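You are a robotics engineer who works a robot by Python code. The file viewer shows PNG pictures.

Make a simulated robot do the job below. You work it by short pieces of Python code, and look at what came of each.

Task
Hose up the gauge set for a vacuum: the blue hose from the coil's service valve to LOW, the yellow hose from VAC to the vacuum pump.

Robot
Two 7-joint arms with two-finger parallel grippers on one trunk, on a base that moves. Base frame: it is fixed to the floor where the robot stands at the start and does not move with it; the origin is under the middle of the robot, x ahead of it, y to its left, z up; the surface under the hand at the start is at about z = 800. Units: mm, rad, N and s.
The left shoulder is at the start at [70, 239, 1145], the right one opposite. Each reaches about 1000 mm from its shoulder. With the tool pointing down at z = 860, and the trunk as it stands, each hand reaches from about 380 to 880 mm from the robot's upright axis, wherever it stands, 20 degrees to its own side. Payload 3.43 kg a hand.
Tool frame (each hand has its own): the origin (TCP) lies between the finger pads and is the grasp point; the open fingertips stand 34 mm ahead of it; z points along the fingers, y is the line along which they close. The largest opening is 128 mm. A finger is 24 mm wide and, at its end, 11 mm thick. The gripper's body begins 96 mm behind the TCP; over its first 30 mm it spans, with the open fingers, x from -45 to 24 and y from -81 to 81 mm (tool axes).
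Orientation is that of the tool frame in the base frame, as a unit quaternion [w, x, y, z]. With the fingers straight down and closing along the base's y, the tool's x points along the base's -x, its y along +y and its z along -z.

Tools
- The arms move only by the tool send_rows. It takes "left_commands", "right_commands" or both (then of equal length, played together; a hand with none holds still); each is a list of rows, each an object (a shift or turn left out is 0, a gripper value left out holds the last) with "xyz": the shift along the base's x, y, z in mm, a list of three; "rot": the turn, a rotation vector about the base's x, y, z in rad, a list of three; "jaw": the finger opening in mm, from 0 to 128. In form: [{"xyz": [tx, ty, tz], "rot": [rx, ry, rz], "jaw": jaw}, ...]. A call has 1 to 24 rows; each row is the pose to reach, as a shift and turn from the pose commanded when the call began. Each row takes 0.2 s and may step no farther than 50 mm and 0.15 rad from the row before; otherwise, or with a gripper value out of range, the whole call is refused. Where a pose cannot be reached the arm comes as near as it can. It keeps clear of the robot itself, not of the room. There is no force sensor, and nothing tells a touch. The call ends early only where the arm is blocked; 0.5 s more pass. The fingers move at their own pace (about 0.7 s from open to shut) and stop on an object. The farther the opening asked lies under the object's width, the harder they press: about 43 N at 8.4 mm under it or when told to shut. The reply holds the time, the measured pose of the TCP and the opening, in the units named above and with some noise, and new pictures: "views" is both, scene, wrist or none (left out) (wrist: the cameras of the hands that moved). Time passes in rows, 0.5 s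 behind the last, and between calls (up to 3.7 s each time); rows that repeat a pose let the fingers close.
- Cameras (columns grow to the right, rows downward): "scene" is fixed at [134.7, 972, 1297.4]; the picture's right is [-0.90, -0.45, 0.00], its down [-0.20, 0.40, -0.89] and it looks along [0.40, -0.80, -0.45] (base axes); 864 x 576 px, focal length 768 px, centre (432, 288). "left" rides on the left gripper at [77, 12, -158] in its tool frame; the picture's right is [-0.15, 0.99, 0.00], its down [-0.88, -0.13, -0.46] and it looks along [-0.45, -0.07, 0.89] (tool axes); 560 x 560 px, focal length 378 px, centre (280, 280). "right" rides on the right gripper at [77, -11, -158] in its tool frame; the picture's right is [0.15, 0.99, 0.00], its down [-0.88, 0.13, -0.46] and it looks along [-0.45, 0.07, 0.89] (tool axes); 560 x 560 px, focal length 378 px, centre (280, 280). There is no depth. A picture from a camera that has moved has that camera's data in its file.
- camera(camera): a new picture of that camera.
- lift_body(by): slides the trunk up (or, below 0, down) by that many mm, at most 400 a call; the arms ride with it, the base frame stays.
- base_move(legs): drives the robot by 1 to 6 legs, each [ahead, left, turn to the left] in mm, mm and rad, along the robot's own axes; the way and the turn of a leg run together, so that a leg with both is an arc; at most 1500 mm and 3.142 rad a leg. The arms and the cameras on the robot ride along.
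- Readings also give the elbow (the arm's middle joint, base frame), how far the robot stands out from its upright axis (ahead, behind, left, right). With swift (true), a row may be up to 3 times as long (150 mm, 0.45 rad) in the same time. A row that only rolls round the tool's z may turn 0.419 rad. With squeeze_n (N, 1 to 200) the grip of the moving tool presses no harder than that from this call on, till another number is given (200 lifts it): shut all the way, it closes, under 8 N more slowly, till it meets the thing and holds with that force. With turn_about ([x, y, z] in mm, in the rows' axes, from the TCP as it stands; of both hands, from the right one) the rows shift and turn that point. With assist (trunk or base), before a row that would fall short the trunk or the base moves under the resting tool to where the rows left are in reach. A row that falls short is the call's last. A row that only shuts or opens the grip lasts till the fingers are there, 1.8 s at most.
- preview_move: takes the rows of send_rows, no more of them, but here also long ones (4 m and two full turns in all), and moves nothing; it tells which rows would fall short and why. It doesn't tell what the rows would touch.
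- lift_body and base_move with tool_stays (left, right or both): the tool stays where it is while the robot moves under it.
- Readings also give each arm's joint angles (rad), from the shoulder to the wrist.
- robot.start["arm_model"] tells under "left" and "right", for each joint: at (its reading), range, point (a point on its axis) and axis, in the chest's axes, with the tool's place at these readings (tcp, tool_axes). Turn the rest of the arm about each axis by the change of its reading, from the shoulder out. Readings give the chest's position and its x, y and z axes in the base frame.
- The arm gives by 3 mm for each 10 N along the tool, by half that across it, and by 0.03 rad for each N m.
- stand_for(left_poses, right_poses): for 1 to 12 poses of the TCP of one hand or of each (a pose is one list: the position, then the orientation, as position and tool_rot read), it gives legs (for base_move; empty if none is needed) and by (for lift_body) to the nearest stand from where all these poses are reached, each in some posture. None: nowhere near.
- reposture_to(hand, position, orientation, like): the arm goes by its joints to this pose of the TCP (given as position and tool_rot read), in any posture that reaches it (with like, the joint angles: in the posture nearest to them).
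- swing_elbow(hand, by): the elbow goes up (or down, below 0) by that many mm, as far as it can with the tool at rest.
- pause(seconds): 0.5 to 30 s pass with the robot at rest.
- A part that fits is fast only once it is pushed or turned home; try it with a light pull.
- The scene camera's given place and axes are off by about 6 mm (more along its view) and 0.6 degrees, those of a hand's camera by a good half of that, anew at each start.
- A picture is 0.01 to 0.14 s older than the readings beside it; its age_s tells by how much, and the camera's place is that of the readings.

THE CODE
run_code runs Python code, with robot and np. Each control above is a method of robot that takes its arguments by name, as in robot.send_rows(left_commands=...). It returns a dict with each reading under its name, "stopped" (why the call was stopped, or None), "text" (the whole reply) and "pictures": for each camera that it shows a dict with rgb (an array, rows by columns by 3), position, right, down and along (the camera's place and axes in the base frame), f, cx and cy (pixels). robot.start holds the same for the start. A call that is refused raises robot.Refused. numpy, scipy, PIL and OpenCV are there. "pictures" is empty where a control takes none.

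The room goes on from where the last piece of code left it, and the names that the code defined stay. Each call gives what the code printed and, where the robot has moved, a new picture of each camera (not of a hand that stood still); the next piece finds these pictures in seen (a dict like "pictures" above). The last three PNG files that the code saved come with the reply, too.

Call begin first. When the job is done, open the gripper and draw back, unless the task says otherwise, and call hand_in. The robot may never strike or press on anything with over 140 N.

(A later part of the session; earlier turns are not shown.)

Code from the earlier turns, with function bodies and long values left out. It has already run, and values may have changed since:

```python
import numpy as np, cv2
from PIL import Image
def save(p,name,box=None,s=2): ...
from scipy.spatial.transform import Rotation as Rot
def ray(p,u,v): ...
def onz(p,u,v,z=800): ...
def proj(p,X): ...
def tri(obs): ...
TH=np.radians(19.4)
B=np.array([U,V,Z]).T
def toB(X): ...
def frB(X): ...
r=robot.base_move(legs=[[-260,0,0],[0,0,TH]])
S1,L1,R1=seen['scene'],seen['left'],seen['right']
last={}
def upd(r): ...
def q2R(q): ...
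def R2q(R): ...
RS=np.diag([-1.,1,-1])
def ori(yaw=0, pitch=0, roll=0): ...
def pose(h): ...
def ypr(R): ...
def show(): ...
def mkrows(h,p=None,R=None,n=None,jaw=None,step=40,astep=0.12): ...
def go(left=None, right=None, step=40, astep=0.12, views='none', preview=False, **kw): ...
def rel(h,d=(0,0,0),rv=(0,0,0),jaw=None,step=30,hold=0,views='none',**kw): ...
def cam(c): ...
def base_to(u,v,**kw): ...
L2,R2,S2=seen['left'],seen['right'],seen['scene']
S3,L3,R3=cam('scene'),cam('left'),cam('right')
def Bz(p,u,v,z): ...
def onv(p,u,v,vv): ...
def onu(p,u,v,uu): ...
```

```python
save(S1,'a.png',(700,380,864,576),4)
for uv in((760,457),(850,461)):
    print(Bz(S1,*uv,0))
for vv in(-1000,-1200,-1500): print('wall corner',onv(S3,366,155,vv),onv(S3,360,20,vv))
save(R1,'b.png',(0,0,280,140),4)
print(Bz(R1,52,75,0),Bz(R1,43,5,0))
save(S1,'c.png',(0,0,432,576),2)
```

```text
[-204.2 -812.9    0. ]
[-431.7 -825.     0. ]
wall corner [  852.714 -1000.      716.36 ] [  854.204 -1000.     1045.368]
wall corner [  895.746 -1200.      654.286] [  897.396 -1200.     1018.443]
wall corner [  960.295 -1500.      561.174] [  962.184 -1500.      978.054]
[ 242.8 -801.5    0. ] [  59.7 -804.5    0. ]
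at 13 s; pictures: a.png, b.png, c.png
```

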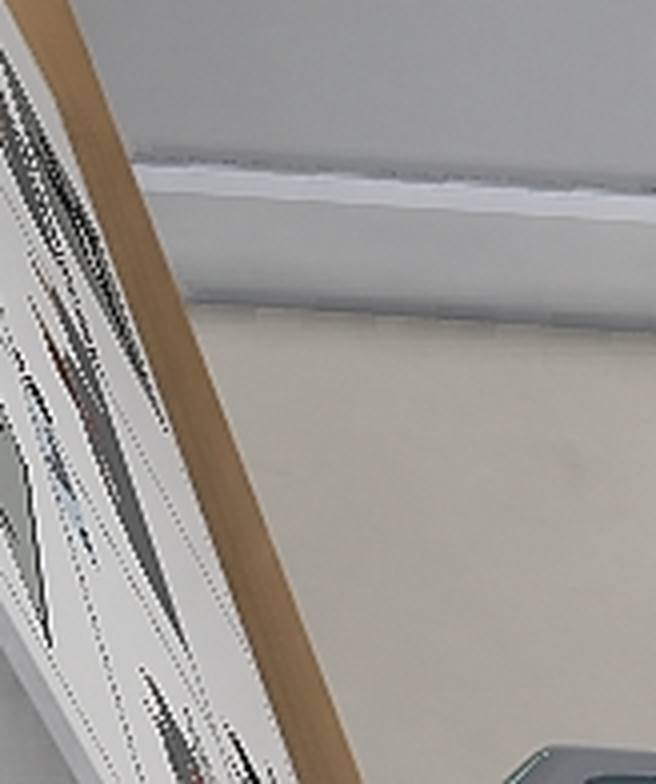

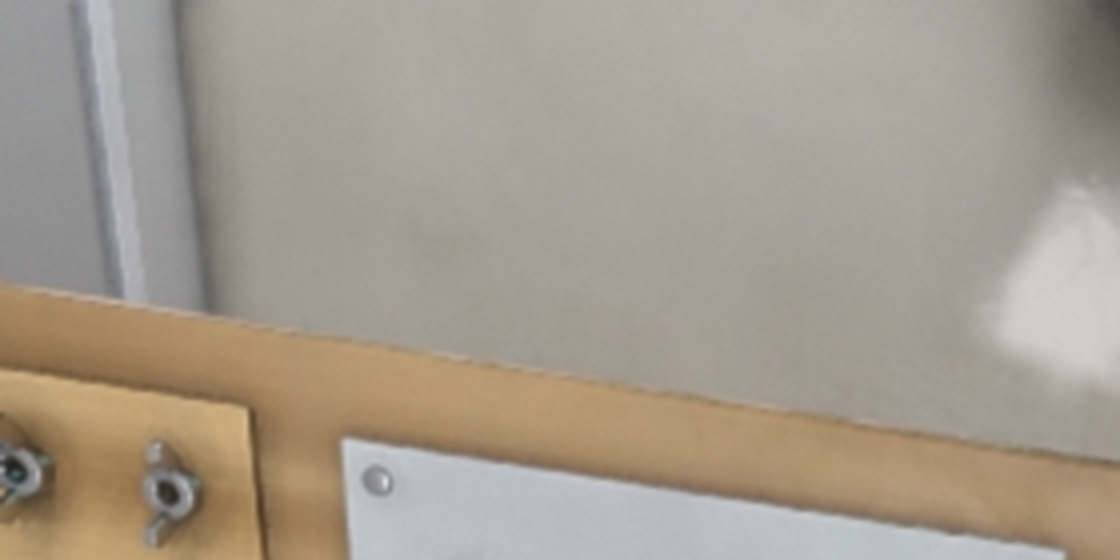

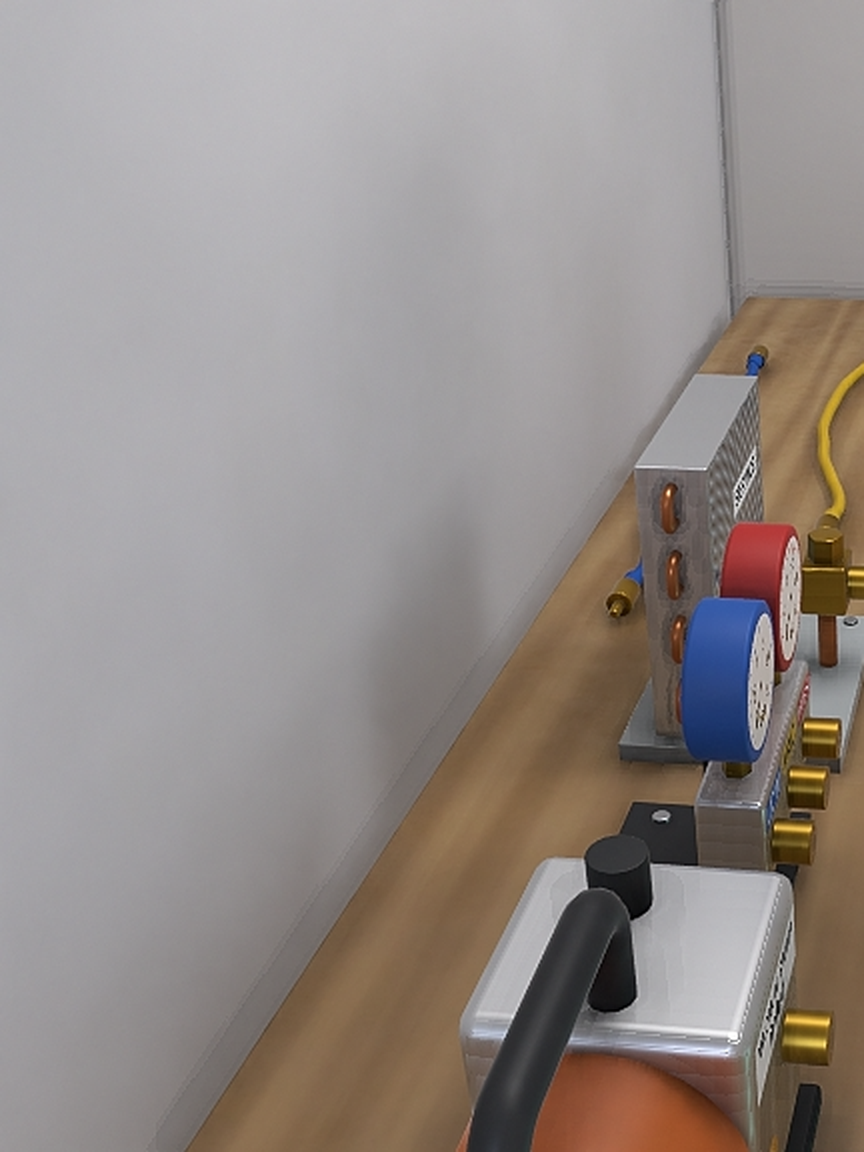

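```python
print(last['stands out'], 'right extent v', -249-last['stands out'][3])
r=robot.preview_move(right_commands=[{'xyz':frB([0,60,0]).tolist()}]); print(r['text'])
rel('right',(0,60,0)); show(); print(last['stands out'])
```

```text
[717.0, 299.0, 545.0, 595.0] right extent v -844.0
every row is in reach
left [506.9 -92.2 953.3] ypr [ 0.2 -0.1  0.1] gap 0.3 elbow [ 387.  226. 1234.] q [ 1.54  0.65 -1.68  1.96  1.49 -1.46  1.32]
right [ 616.9 -499.8 1083.1] ypr [0.1 0.2 0.2] gap 127.9 elbow [ 372. -736. 1300.] q [ 1.72  0.7  -1.6   1.58 -1.46  1.63 -2.26]
base [ -43. -249.] 0.14 chest z 1247.8 t 15.1
[715.0, 299.0, 543.0, 566.0]
at 15 s; pictures: scene, right
```

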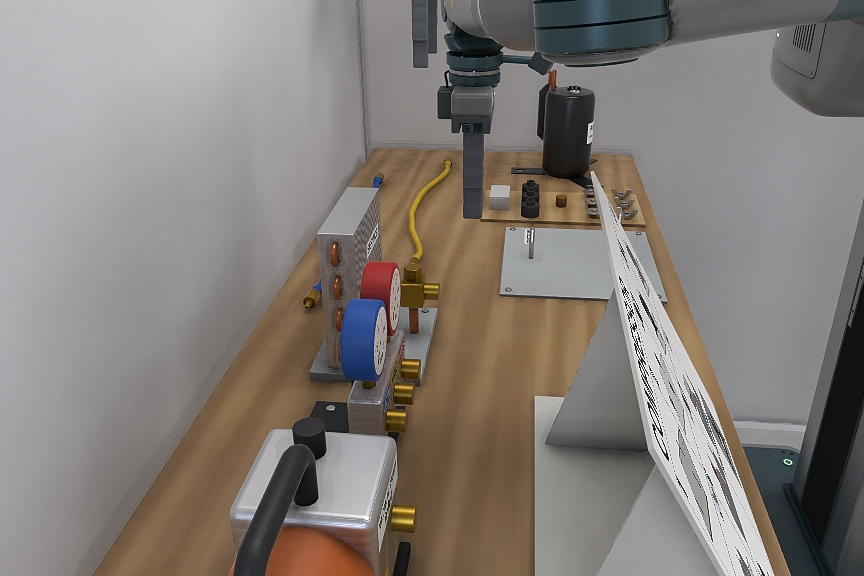

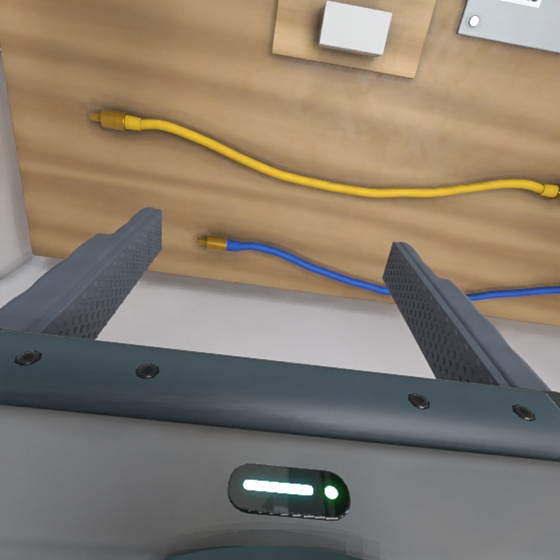

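```python
R4=seen['right']
go(left=([500,-150,1080],ori(),60),right=([600,-450,1083],ori(),60)); show()
base_to(-43,-110); show(); print(last['stands out'])
upd(robot.swing_elbow(hand='right',by=60)); show(); print(last['stands out'])
```

```text
left [ 497.8 -149.8 1078.1] ypr [-0.2 -0.1  0.2] gap 60.1 elbow [ 409.  180. 1301.] q [ 1.7   0.52 -1.56  1.94  1.7  -1.61  1.42]
right [ 600.1 -451.5 1081.7] ypr [0.1 0.  0.1] gap 59.7 elbow [ 387. -719. 1302.] q [ 1.72  0.64 -1.61  1.64 -1.45  1.61 -2.14]
base [ -43. -249.] 0.14 chest z 1248.2 t 17.2
left [ 498.4   -5.5 1076.5] ypr [0.1 0.  0.1] gap 60.1 elbow [ 410.  320. 1302.] q [ 1.7   0.52 -1.56  1.94  1.7  -1.61  1.42]
right [ 599.4 -307.  1083.3] ypr [ 0.3  0.1 -0.4] gap 59.7 elbow [ 390. -575. 1304.] q [ 1.72  0.64 -1.61  1.64 -1.45  1.61 -2.14]
base [ -49. -105.] 0.48 chest z 1249.0 t 19.1
[697.0, 299.0, 492.0, 540.0]
left [ 497.9   -8.3 1079.1] ypr [-0.1  0.   0.1] gap 60.1 elbow [ 408.  320. 1301.] q [ 1.7   0.52 -1.55  1.94  1.7  -1.61  1.42]
right [ 600.7 -308.2 1082.3] ypr [ 0.2  0.1 -0.4] gap 59.7 elbow [ 376. -566. 1364.] q [ 1.92  0.6  -1.92  1.64 -1.3   1.42 -2.18]
base [ -49. -105.] 0.37 chest z 1249.1 t 20.1
[697.0, 299.0, 491.0, 541.0]
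at 20 s; pictures: scene, right, left
```

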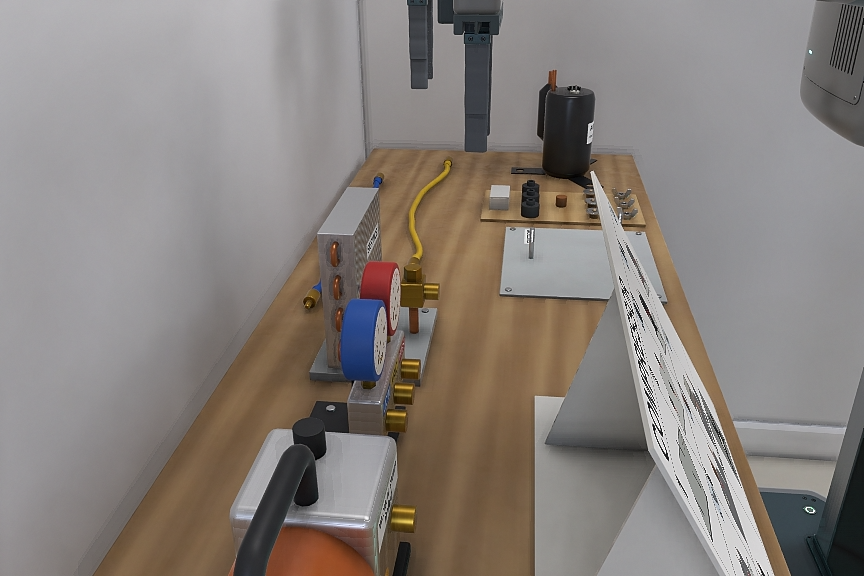

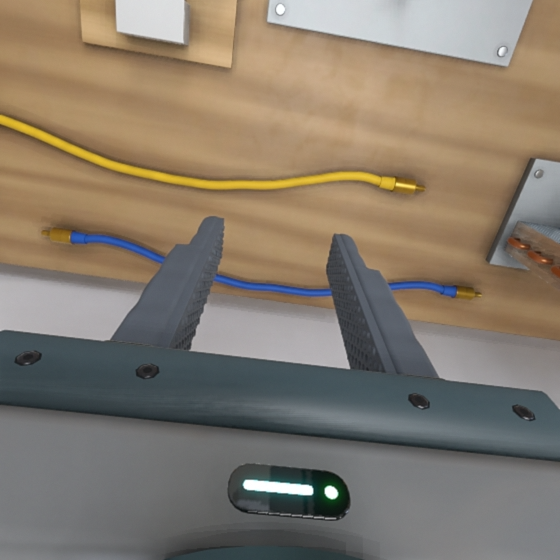

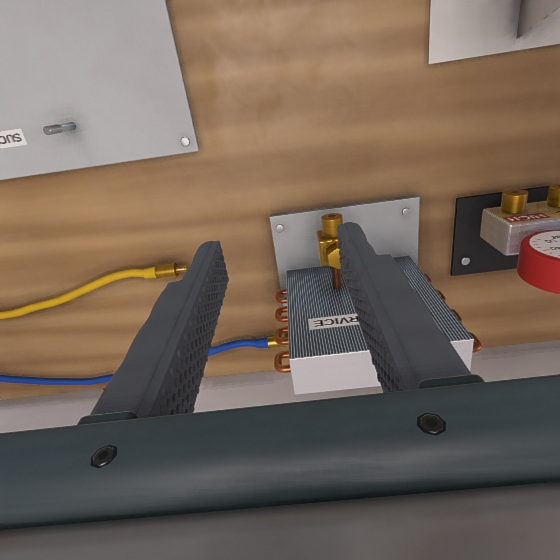

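```python
L5,R5,S5=seen['left'],seen['right'],seen['scene']
for i in range(8):
    r=robot.camera(camera='left')
    if i==0: print(r['text']); print(r.keys())
    p=r['pictures']['left']
    g=cv2.cvtColor(p['rgb'],cv2.COLOR_RGB2GRAY).astype(np.float32)[0:200,0:280]
    if i==0: g0=g
    print(toB(p['position']).round(2),toB(p['along']).round(4)*1000,np.round(cv2.phaseCorrelate(g0,g)[0],2))
for i in range(5):
    upd(robot.pause(seconds=0.5)); print(pose('left')[0],ypr(pose('left')[1]),pose('right')[0],last['robot x, y, heading'],last['chest position'])
```

```text
taken
dict_keys(['stopped', 'text', 'taken', 'pictures'])
[ 418.58    5.16 1236.4 ] [ 451.4  -64.3 -890. ] [0. 0.]
[ 418.58    5.16 1236.4 ] [ 451.4  -64.3 -890. ] [-0.02 -0.01]
[ 418.58    5.16 1236.4 ] [ 451.4  -64.3 -890. ] [-0.02 -0.01]
[ 418.58    5.16 1236.4 ] [ 451.4  -64.3 -890. ] [-0.01 -0.01]
[ 418.58    5.16 1236.4 ] [ 451.4  -64.3 -890. ] [ 0.   -0.01]
[ 418.58    5.16 1236.4 ] [ 451.4  -64.3 -890. ] [-0.01 -0.01]
[ 418.58    5.16 1236.4 ] [ 451.4  -64.3 -890. ] [-0. -0.]
[ 418.58    5.16 1236.4 ] [ 451.4  -64.3 -890. ] [-0.01 -0.  ]
[ 498.049   -8.516 1079.   ] [-0.061  0.019  0.113] [ 600.845 -308.493 1082.1  ] [-11.0, -115.5, 0.345] [-0.0, -115.8, 1249.2]
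[ 498.049   -8.516 1079.   ] [-0.061  0.019  0.113] [ 600.845 -308.493 1082.   ] [-11.0, -115.5, 0.345] [-0.0, -115.9, 1249.2]
[ 498.082   -8.422 1079.   ] [-0.061  0.019  0.113] [ 600.845 -308.493 1082.   ] [-11.0, -115.4, 0.345] [-0.0, -115.9, 1249.2]
[ 498.082   -8.422 1079.   ] [-0.061  0.019  0.113] [ 600.845 -308.493 1082.   ] [-11.0, -115.4, 0.345] [-0.0, -115.9, 1249.2]
[ 498.082   -8.422 1079.   ] [-0.061  0.019  0.113] [ 600.845 -308.493 1082.   ] [-11.0, -115.5, 0.345] [-0.0, -115.9, 1249.2]
at 23 s; pictures: scene
```

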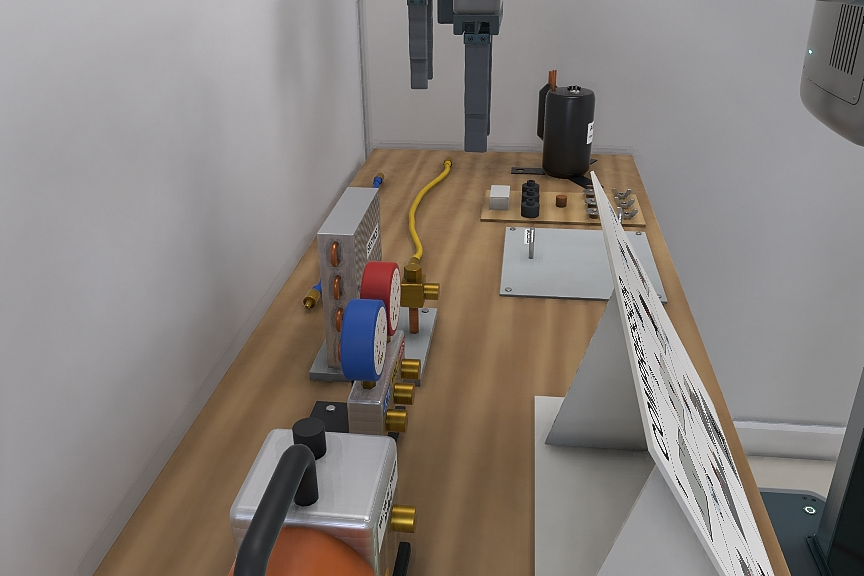

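```python
def settle(t=1.2): upd(robot.pause(seconds=t))
P={}
def snap(name,h,t=1.2):
    settle(t); p=cam(h); p['tcp']=pose(h); p['hand']=h; P[name]=p; return p
settle(); snap('l0','left'); snap('r0','right')
go(left=([490,60,1000],ori(),100)); snap('l1','left'); show()
go(left=([480,260,1000],ori(),100)); snap('l2','left'); show()
go(left=([470,430,1020],ori(),100)); snap('l3','left'); show()
for n,f in(('l1','a.png'),('l2','b.png'),('l3','c.png')): save(P[n],f,(0,0,560,430),2)
```

```text
left [489.1  60.2 999.3] ypr [-0.1  0.   0.1] gap 100.2 elbow [ 374.  384. 1250.] q [ 1.58  0.69 -1.61  2.03  1.56 -1.54  1.34]
right [ 600.9 -308.2 1082.1] ypr [ 0.2  0.1 -0.4] gap 59.7 elbow [ 376. -566. 1364.] q [ 1.92  0.61 -1.91  1.64 -1.3   1.42 -2.18]
base [ -49. -105.] 0.37 chest z 1249.2 t 28.6
left [482.  259.7 999.1] ypr [-0.1  0.   0.1] gap 100.2 elbow [ 239.  503. 1251.] q [ 1.59  1.12 -1.62  2.02  1.56 -1.54  0.9 ]
right [ 599.4 -306.9 1081.7] ypr [ 0.2  0.1 -0.4] gap 59.7 elbow [ 375. -563. 1363.] q [ 1.92  0.6  -1.91  1.64 -1.3   1.42 -2.18]
base [ -49. -105.] 0.37 chest z 1247.2 t 31.9
left [ 468.3  429.9 1021.2] ypr [-0.1 -0.1 -0.1] gap 100.2 elbow [ 148.  543. 1252.] q [ 1.58  1.36 -1.56  1.8   1.58 -1.58  0.44]
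right [ 599.4 -306.6 1081.7] ypr [ 0.2  0.2 -0.4] gap 59.7 elbow [ 380. -564. 1366.] q [ 1.91  0.6  -1.92  1.64 -1.31  1.41 -2.18]
base [ -49. -105.] 0.37 chest z 1252.7 t 34.8
at 35 s; pictures: scene, left, a.png, b.png, c.png
```

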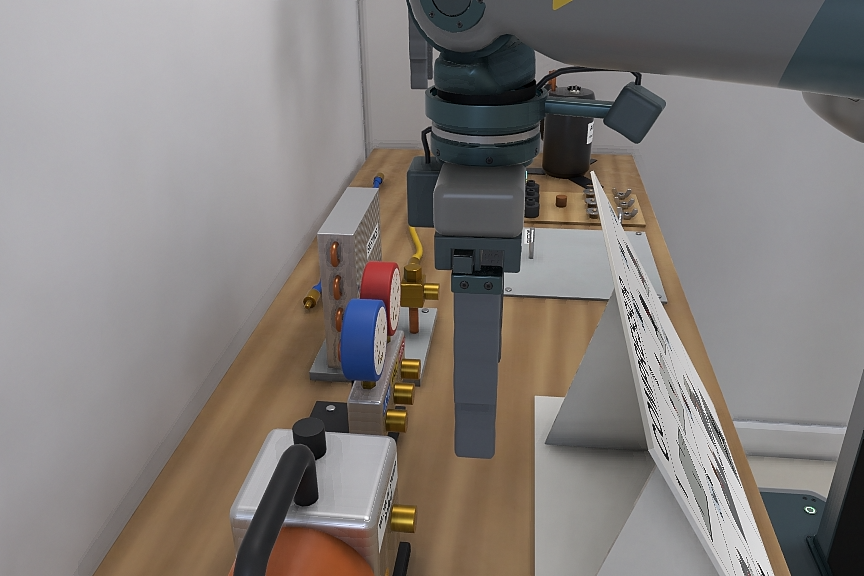

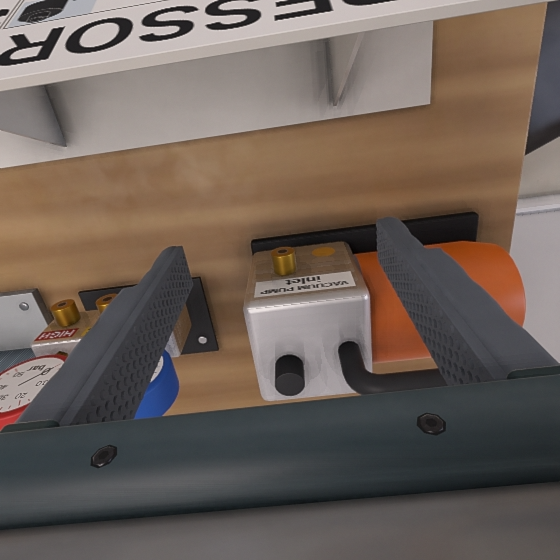

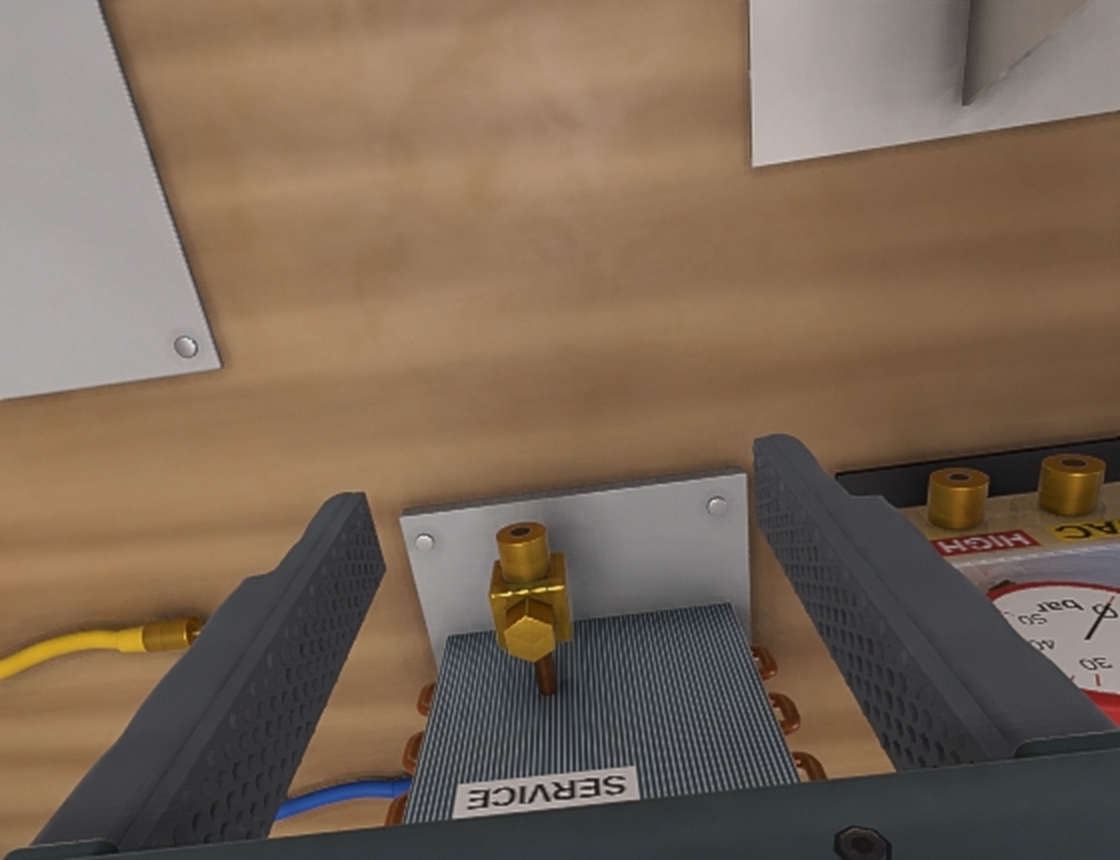

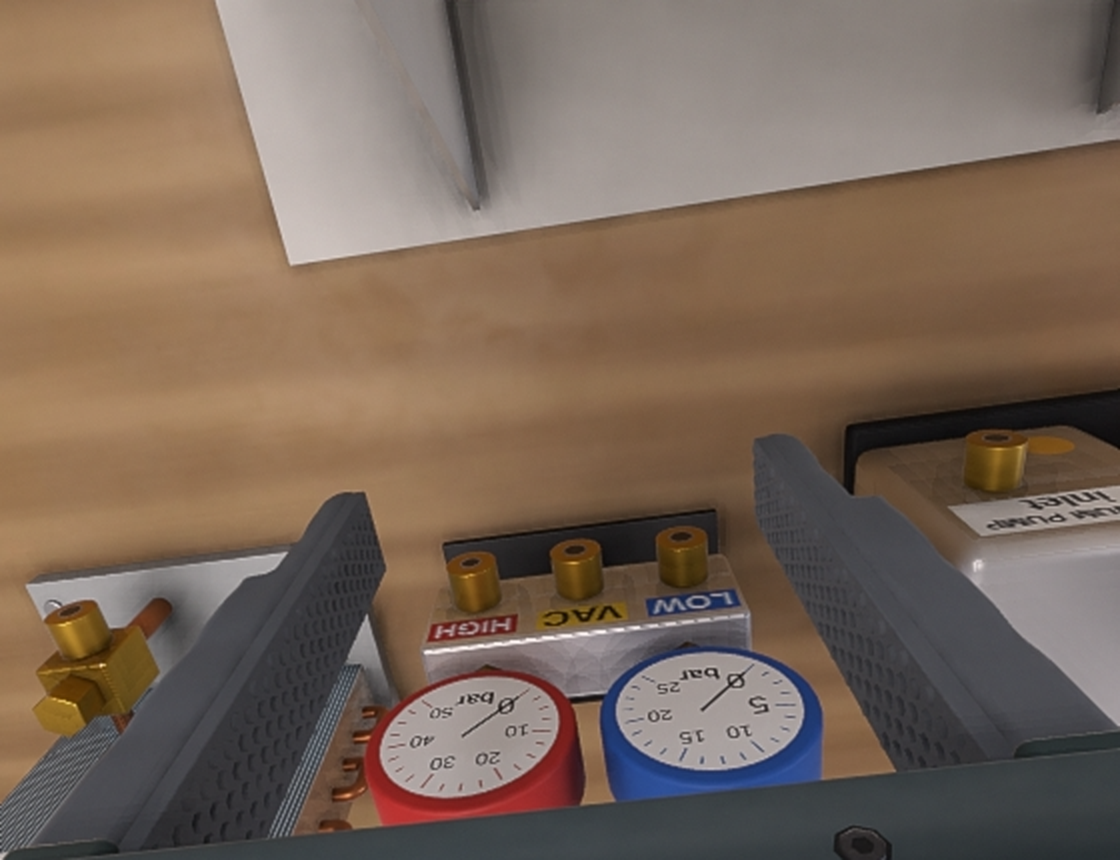

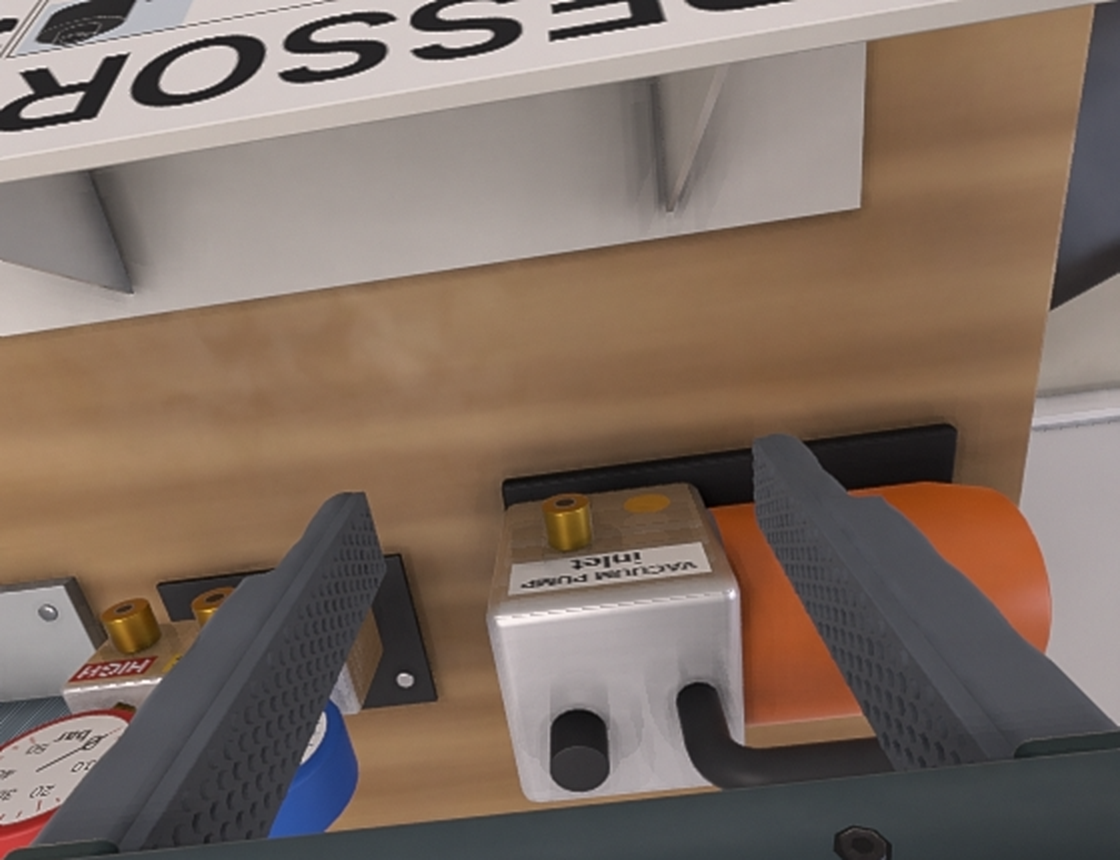

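```python
P['s4']=seen['scene']
def hole(p,u,v,rx=6,ry=4,dbg=False):
    im=p['rgb'].astype(float)
    for it in range(3):
        x0,y0=int(round(u)),int(round(v))
        ys,xs=np.mgrid[y0-ry:y0+ry+1,x0-rx:x0+rx+1]
        c=im[ys,xs]; s=c[...,0]
        lo=np.percentile(s,5); hi=np.percentile(s,75)
        w=np.clip((hi-s)/(hi-lo+1e-6),0,1); w[w<0.35]=0
        w*=(((xs-u)/rx)**2+((ys-v)/ry)**2<=1)
        u,v=(w*xs).sum()/w.sum(),(w*ys).sum()/w.sum()
    return u+0.5,v+0.5
def T(obs):
    X,e=tri([(P[n] if isinstance(n,str) else n,u,v) for n,u,v in obs]); return toB(X).round(1),[x.tolist() for x in e]
def H(n,u,v,**k): return (n,*hole(P[n],u-0.5,v-0.5,**k))
print('coil',T([H('l1',260.5,265.5),H('l2',35.5,305.5),H('l0',331,216)]))
print('HIGH',T([H('l1',479.5,238.5),H('l2',235.5,282),H('l3',62.5,304.5)]))
print('VAC',T([H('l1',536.5,231.5),H('l2',287,275.5),H('l3',106.5,299)]))
print('LOW',T([H('l2',340.5,269),(S1,405,421)]))
print('pump',T([H('l2',498,219.5),H('l3',283,251.5)]))
print('gauge centre blue',T([('l2',351,355),(S1,380,341)]))
print('gauge top',onv(S1,366,299,290),onv(S1,384,306,300))
print('gusset1',T([('l1',482.5,52),('l2',238,104),('l3',66,146)]),'gusset2',T([('l2',550,56),('l3',335,105)]))
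print('board top', Bz(P['l3'],100,77,1062),Bz(P['l3'],400,28,1062))
print('cam housing',[onv(P['s4'],a,b,455).round(0) for a,b in((604,120),(642,143),(666,105),(630,83))],'fingertip',[onv(P['s4'],a,b,490).round(1) for a,b in((455,457),(494,458))])
print('box',[onv(P['s4'],a,b,450).round(0) for a,b in((408,226),(408,170))])
print('pump top',T([('l3',369,297),(S1,231,512)]),T([('l3',246,309),(S1,397,440)]),'handle',onv(S1,300,445,480))
```

```text
coil (array([537.8,  39.4, 879.3]), [[0.3, -0.4], [-0.0, 0.4], [-0.3, -0.1]])
HIGH (array([540.3, 214.4, 877.7]), [[-0.6, -1.2], [0.7, -0.5], [-0.2, 1.6]])
VAC (array([540.9, 258.4, 877.6]), [[-0.8, -1.3], [0.9, -0.6], [-0.3, 1.7]])
LOW (array([545.9, 302.6, 869. ]), [[0.0, -0.1], [-0.1, -0.1]])
pump (array([517.6, 426.3, 875.4]), [[-0.1, -1.1], [0.2, 1.0]])
gauge centre blue (array([569.5, 296.2, 950.9]), [[0.2, -3.4], [-1.9, -1.8]])
gauge top [580.257 290.    987.132] [562.519 300.    986.679]
gusset1 (array([410.4, 236.7, 809.4]), [[-0.9, -1.3], [1.5, -0.6], [-0.3, 1.6]]) gusset2 (array([412.4, 489.4, 807.2]), [[0.1, -1.1], [0.2, 1.0]])
board top [ 380.2  395.  1062. ] [ 381.   476.8 1062. ]
cam housing [array([ 409.,  455., 1192.]), array([ 387.,  455., 1180.]), array([ 377.,  455., 1201.]), array([ 397.,  455., 1212.])] fingertip [array([482.8, 490. , 985. ]), array([458.4, 490. , 986.7])]
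box [array([ 517.,  450., 1124.]), array([ 516.,  450., 1158.])]
pump top (array([602.3, 494.5, 903.5]), [[2.8, 43.8], [49.0, 29.2]]) (array([539.4, 394. , 921. ]), [[0.6, -3.9], [-3.0, -2.6]]) handle [586.461 480.    976.49 ]
at 35 s; pictures: none, as the robot has not moved
```

```python
go(left=([490,430,1060],ori(),60)); go(left=([520,0,1080],ori(),60)); settle(0.5)
base_to(0,-110); settle(); show()
go(right=([700,-530,900],ori(-90,0,6),60),preview=True)
go(right=([640,-420,1000],ori(-90,0,0),80)); snap('r1','right'); show(); print(last['stands out'])
```

```text
left [ 570.4   -4.6 1082.2] ypr [-0.1  0.3  0.3] gap 60.2 elbow [ 456.  315. 1299.] q [ 1.7   0.52 -1.55  1.87  1.7  -1.62  1.34]
right [ 647.2 -313.9 1081.6] ypr [ 0.2 -0.  -0.2] gap 59.7 elbow [ 428. -568. 1367.] q [ 1.92  0.61 -1.91  1.64 -1.3   1.42 -2.17]
base [   1. -112.] 0.2 chest z 1248.2 t 42.9
every row is in reach
left [ 570.4   -4.8 1082.5] ypr [-0.1  0.3  0.3] gap 60.2 elbow [ 457.  315. 1302.] q [ 1.7   0.52 -1.55  1.87  1.7  -1.62  1.34]
right [ 641.4 -420.1 1001.9] ypr [-89.8  -0.2  -0.1] gap 79.8 elbow [ 391. -630. 1338.] q [ 1.89  0.78 -2.09  1.67 -1.36  1.26 -0.76]
base [   1. -112.] 0.2 chest z 1247.9 t 47.4
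[702.0, 299.0, 491.0, 606.0]
at 47 s; pictures: scene, right, left
```

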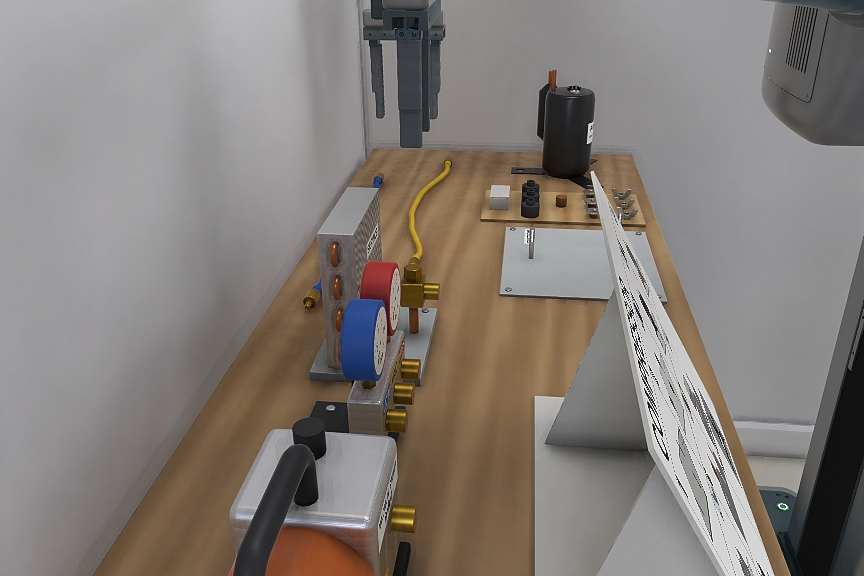

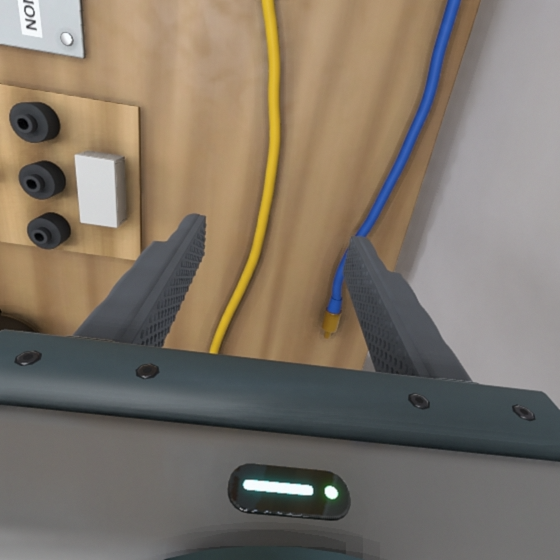

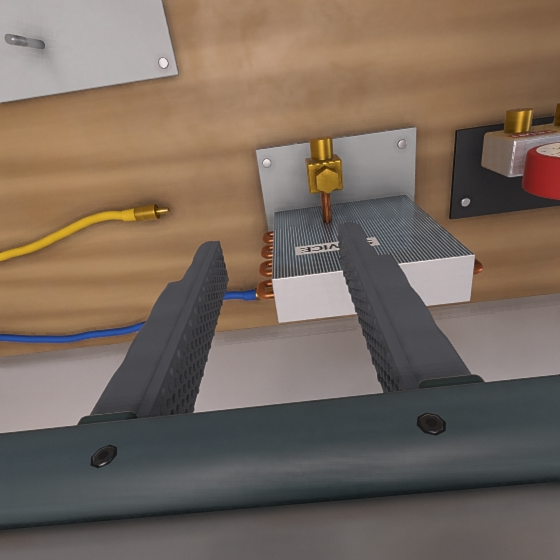

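```python
P['l4']=seen['left']
def clear():
    x,y,a=last['robot x, y, heading']; b=toB([x,y,0]); s=last['stands out']
    print('extent u',round(b[0]+s[0]),' v',round(b[1]-s[3]),round(b[1]+s[2]))
go(right=([690,-520,920],ori(-90,0,0),80)); snap('r2','right'); show(); clear()
p=P['r2']; save(p,'a.png',(200,150,420,370),4)
print(Bz(P['r1'],329,337,808),Bz(P['r1'],333,313,808))
```

```text
left [ 570.4   -5.1 1082.5] ypr [-0.1  0.3  0.3] gap 60.2 elbow [ 454.  317. 1302.] q [ 1.7   0.53 -1.55  1.87  1.7  -1.62  1.34]
right [ 690.  -520.1  918.9] ypr [-90.    0.3   0. ] gap 79.8 elbow [ 392. -638. 1277.] q [ 1.72  0.8  -2.1   1.36 -1.38  1.18 -1.07]
base [   1. -112.] 0.2 chest z 1249.6 t 50.7
extent u 751  v -724 379
[ 720.8 -584.3  808. ] [ 718.6 -552.3  808. ]
at 51 s; pictures: scene, right, a.png
```

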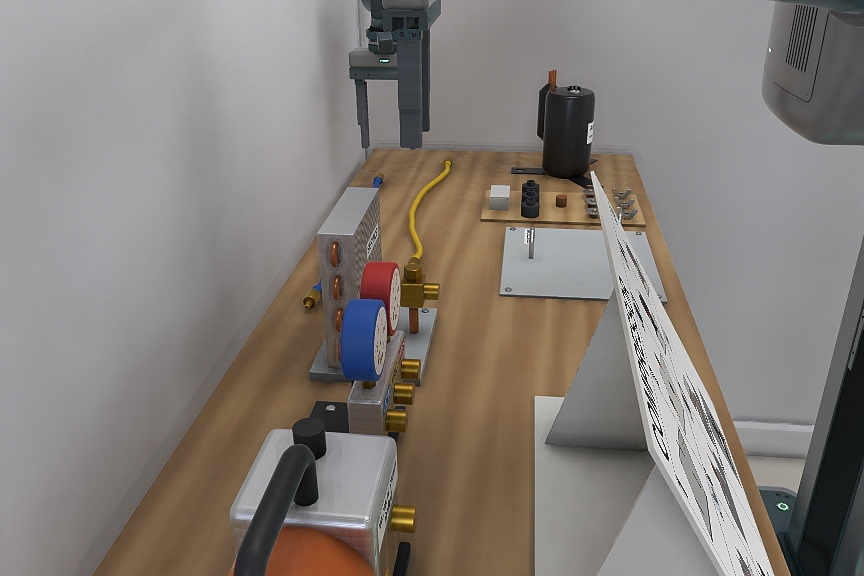

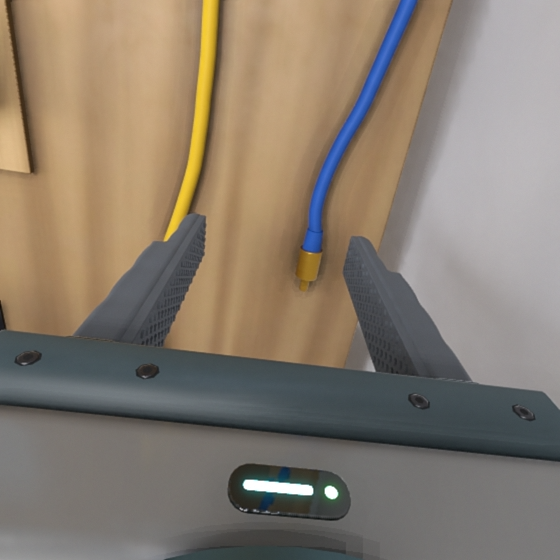

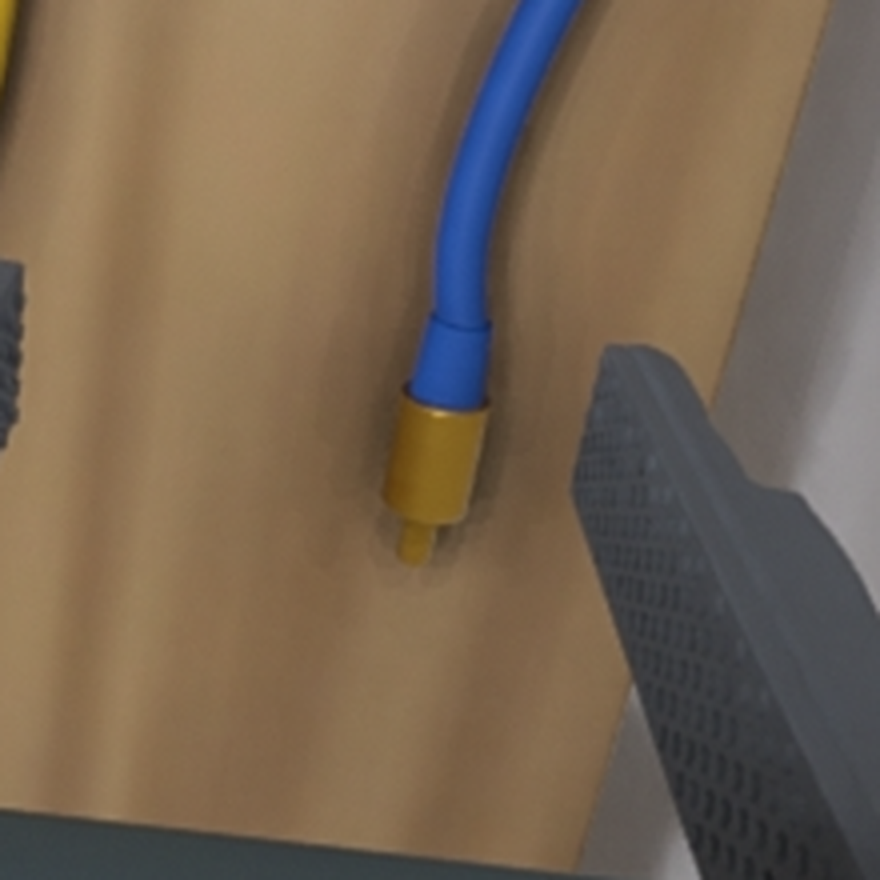

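```python
def tool2w(p,x): t,R=p['tcp']; return frB(t+R@np.array(x,float))
def crops(items,name,s=8,half=20):
    ims=[]
    for p,u,v,marks in items:
        x0,y0=int(u)-half,int(v)-half
        im=np.array(Image.fromarray(p['rgb']).crop((x0,y0,x0+2*half,y0+2*half)).resize((2*half*s,2*half*s),Image.BICUBIC))
        for m in marks: cv2.drawMarker(im,(int((m[0]-x0)*s),int((m[1]-y0)*s)),(0,255,0),cv2.MARKER_CROSS,10,1)
        cv2.putText(im,f'{x0},{y0}',(3,14),0,0.5,(255,255,255),1)
        ims.append(im)
    n=min(len(ims),3 if len(ims)!=4 else 2)
    while len(ims)%n: ims.append(ims[0]*0)
    Image.fromarray(np.vstack([np.hstack(ims[i:i+n]) for i in range(0,len(ims),n)])).save(name)
it=[]
for n,g in(('r2',79.8),('l1',100.2)):
    p=P[n]
    for sy in(-1,1):
        m=[proj(p,tool2w(p,(sx*12,sy*g/2,34))) for sx in(1,-1)]; print(n,m)
        c=np.mean(m,0); it.append((p,c[0],c[1],m))
crops(it,'a.png',8,32)
p=P['r2']
for uv in((303.7,290.5),(306.3,276.5),(311.3,249.5),(315.5,230)): print(Bz(p,*uv,808))
print(T([('r2',303.7,290.5),('r1',329,337),(R3,245,245),('r0',41,232)]))
```

```text
r2 [array([210.313, 216.061]), array([207.532, 257.576])]
r2 [array([358.672, 237.111]), array([348.471, 276.51 ])]
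l1 [array([181.672, 239.1  ]), array([192.74 , 277.956])]
l1 [array([366.136, 212.712]), array([368.08 , 254.157])]
[ 718.2 -586.3  808. ]
[ 718.  -573.5  808. ]
[ 717.7 -550.   808. ]
[ 717.9 -534.1  808. ]
(array([ 719.7, -585.5,  808.3]), [[2.0, -0.4], [-1.1, 0.9], [0.1, 1.2], [0.5, -1.5]])
at 51 s; pictures: a.png
```

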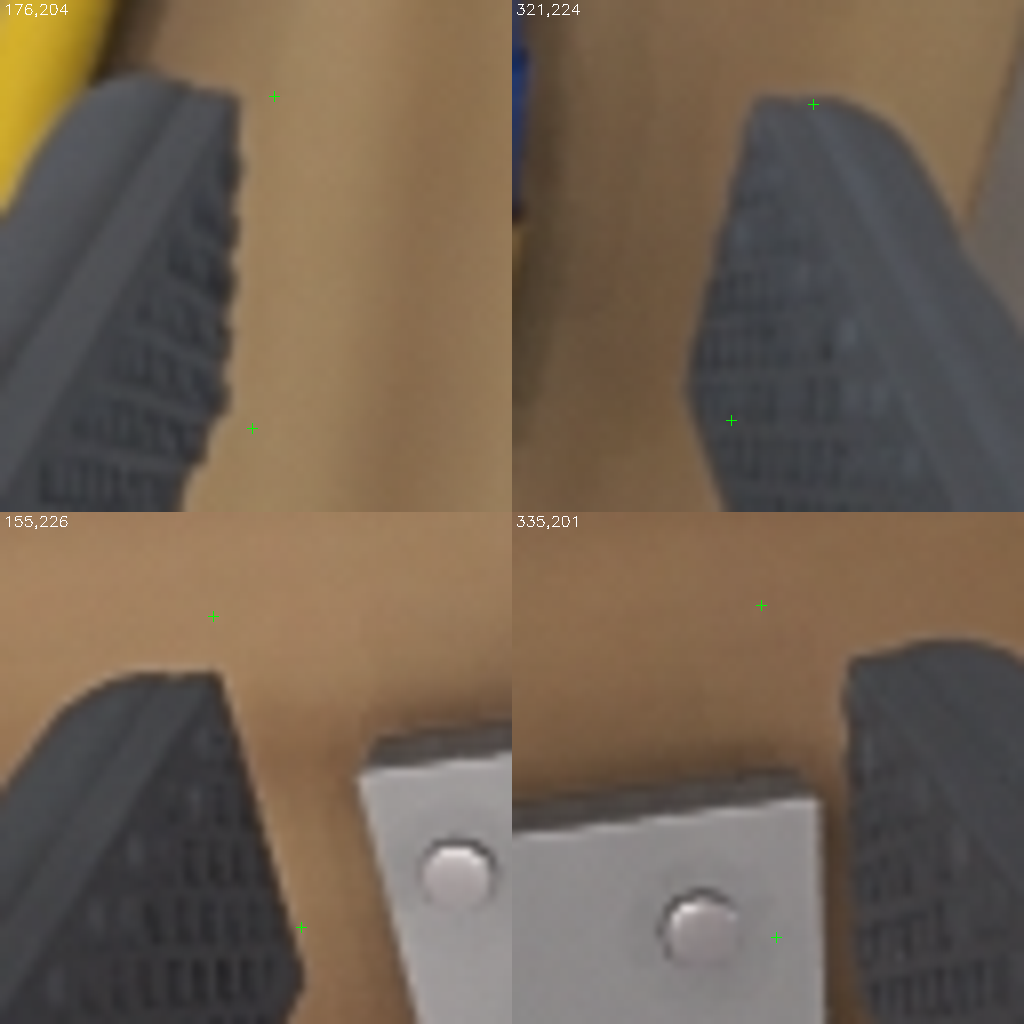

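```python
go(right=([560,-400,960],ori(-45,0,0),100),left=([520,-60,1000],ori(40,0,0),100)); snap('r3','right'); snap('l5','left',0.5)
go(right=([470,-380,960],ori(0,10,0),100),left=([600,-120,1020],ori(90,0,0),100)); snap('r4','right'); snap('l6','left',0.5); show()
go(right=([520,-330,1000],ori(20,0,0),100),left=([480,-40,1000],ori(10,15,0),100)); snap('r5','right'); snap('l7','left',0.5); show()
names=['r3','r4','r5','l5','l6','l7']
Image.fromarray(np.vstack([np.hstack([P[n]['rgb'][:430] for n in names[i:i+3]]) for i in(0,3)])).save('a.png')
```

```text
left [ 599.5 -119.9 1019.8] ypr [89.8  0.1 -0.2] gap 100.1 elbow [ 494.  205. 1268.] q [ 1.62  0.25 -1.62  1.63  1.61 -1.53  2.94]
right [ 470.  -382.2  957.7] ypr [-0.2  9.9  0.2] gap 99.9 elbow [ 340. -685. 1316.] q [ 1.88  0.95 -2.16  2.38 -1.88  1.18 -1.67]
base [   1. -112.] 0.2 chest z 1250.0 t 58.3
left [ 477.9  -39.7 1000.5] ypr [ 9.9 14.5  0.2] gap 100.1 elbow [ 471.  279. 1292.] q [ 1.68  0.43 -1.76  2.28  1.32 -1.51  2.04]
right [ 520.7 -330.3 1001.7] ypr [20.  -0.1  0.1] gap 99.9 elbow [ 393. -623. 1355.] q [ 1.92  0.76 -2.08  2.11 -1.48  1.22 -2.21]
base [   1. -112.] 0.2 chest z 1250.7 t 62.8
at 63 s; pictures: scene, right, left, a.png
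```

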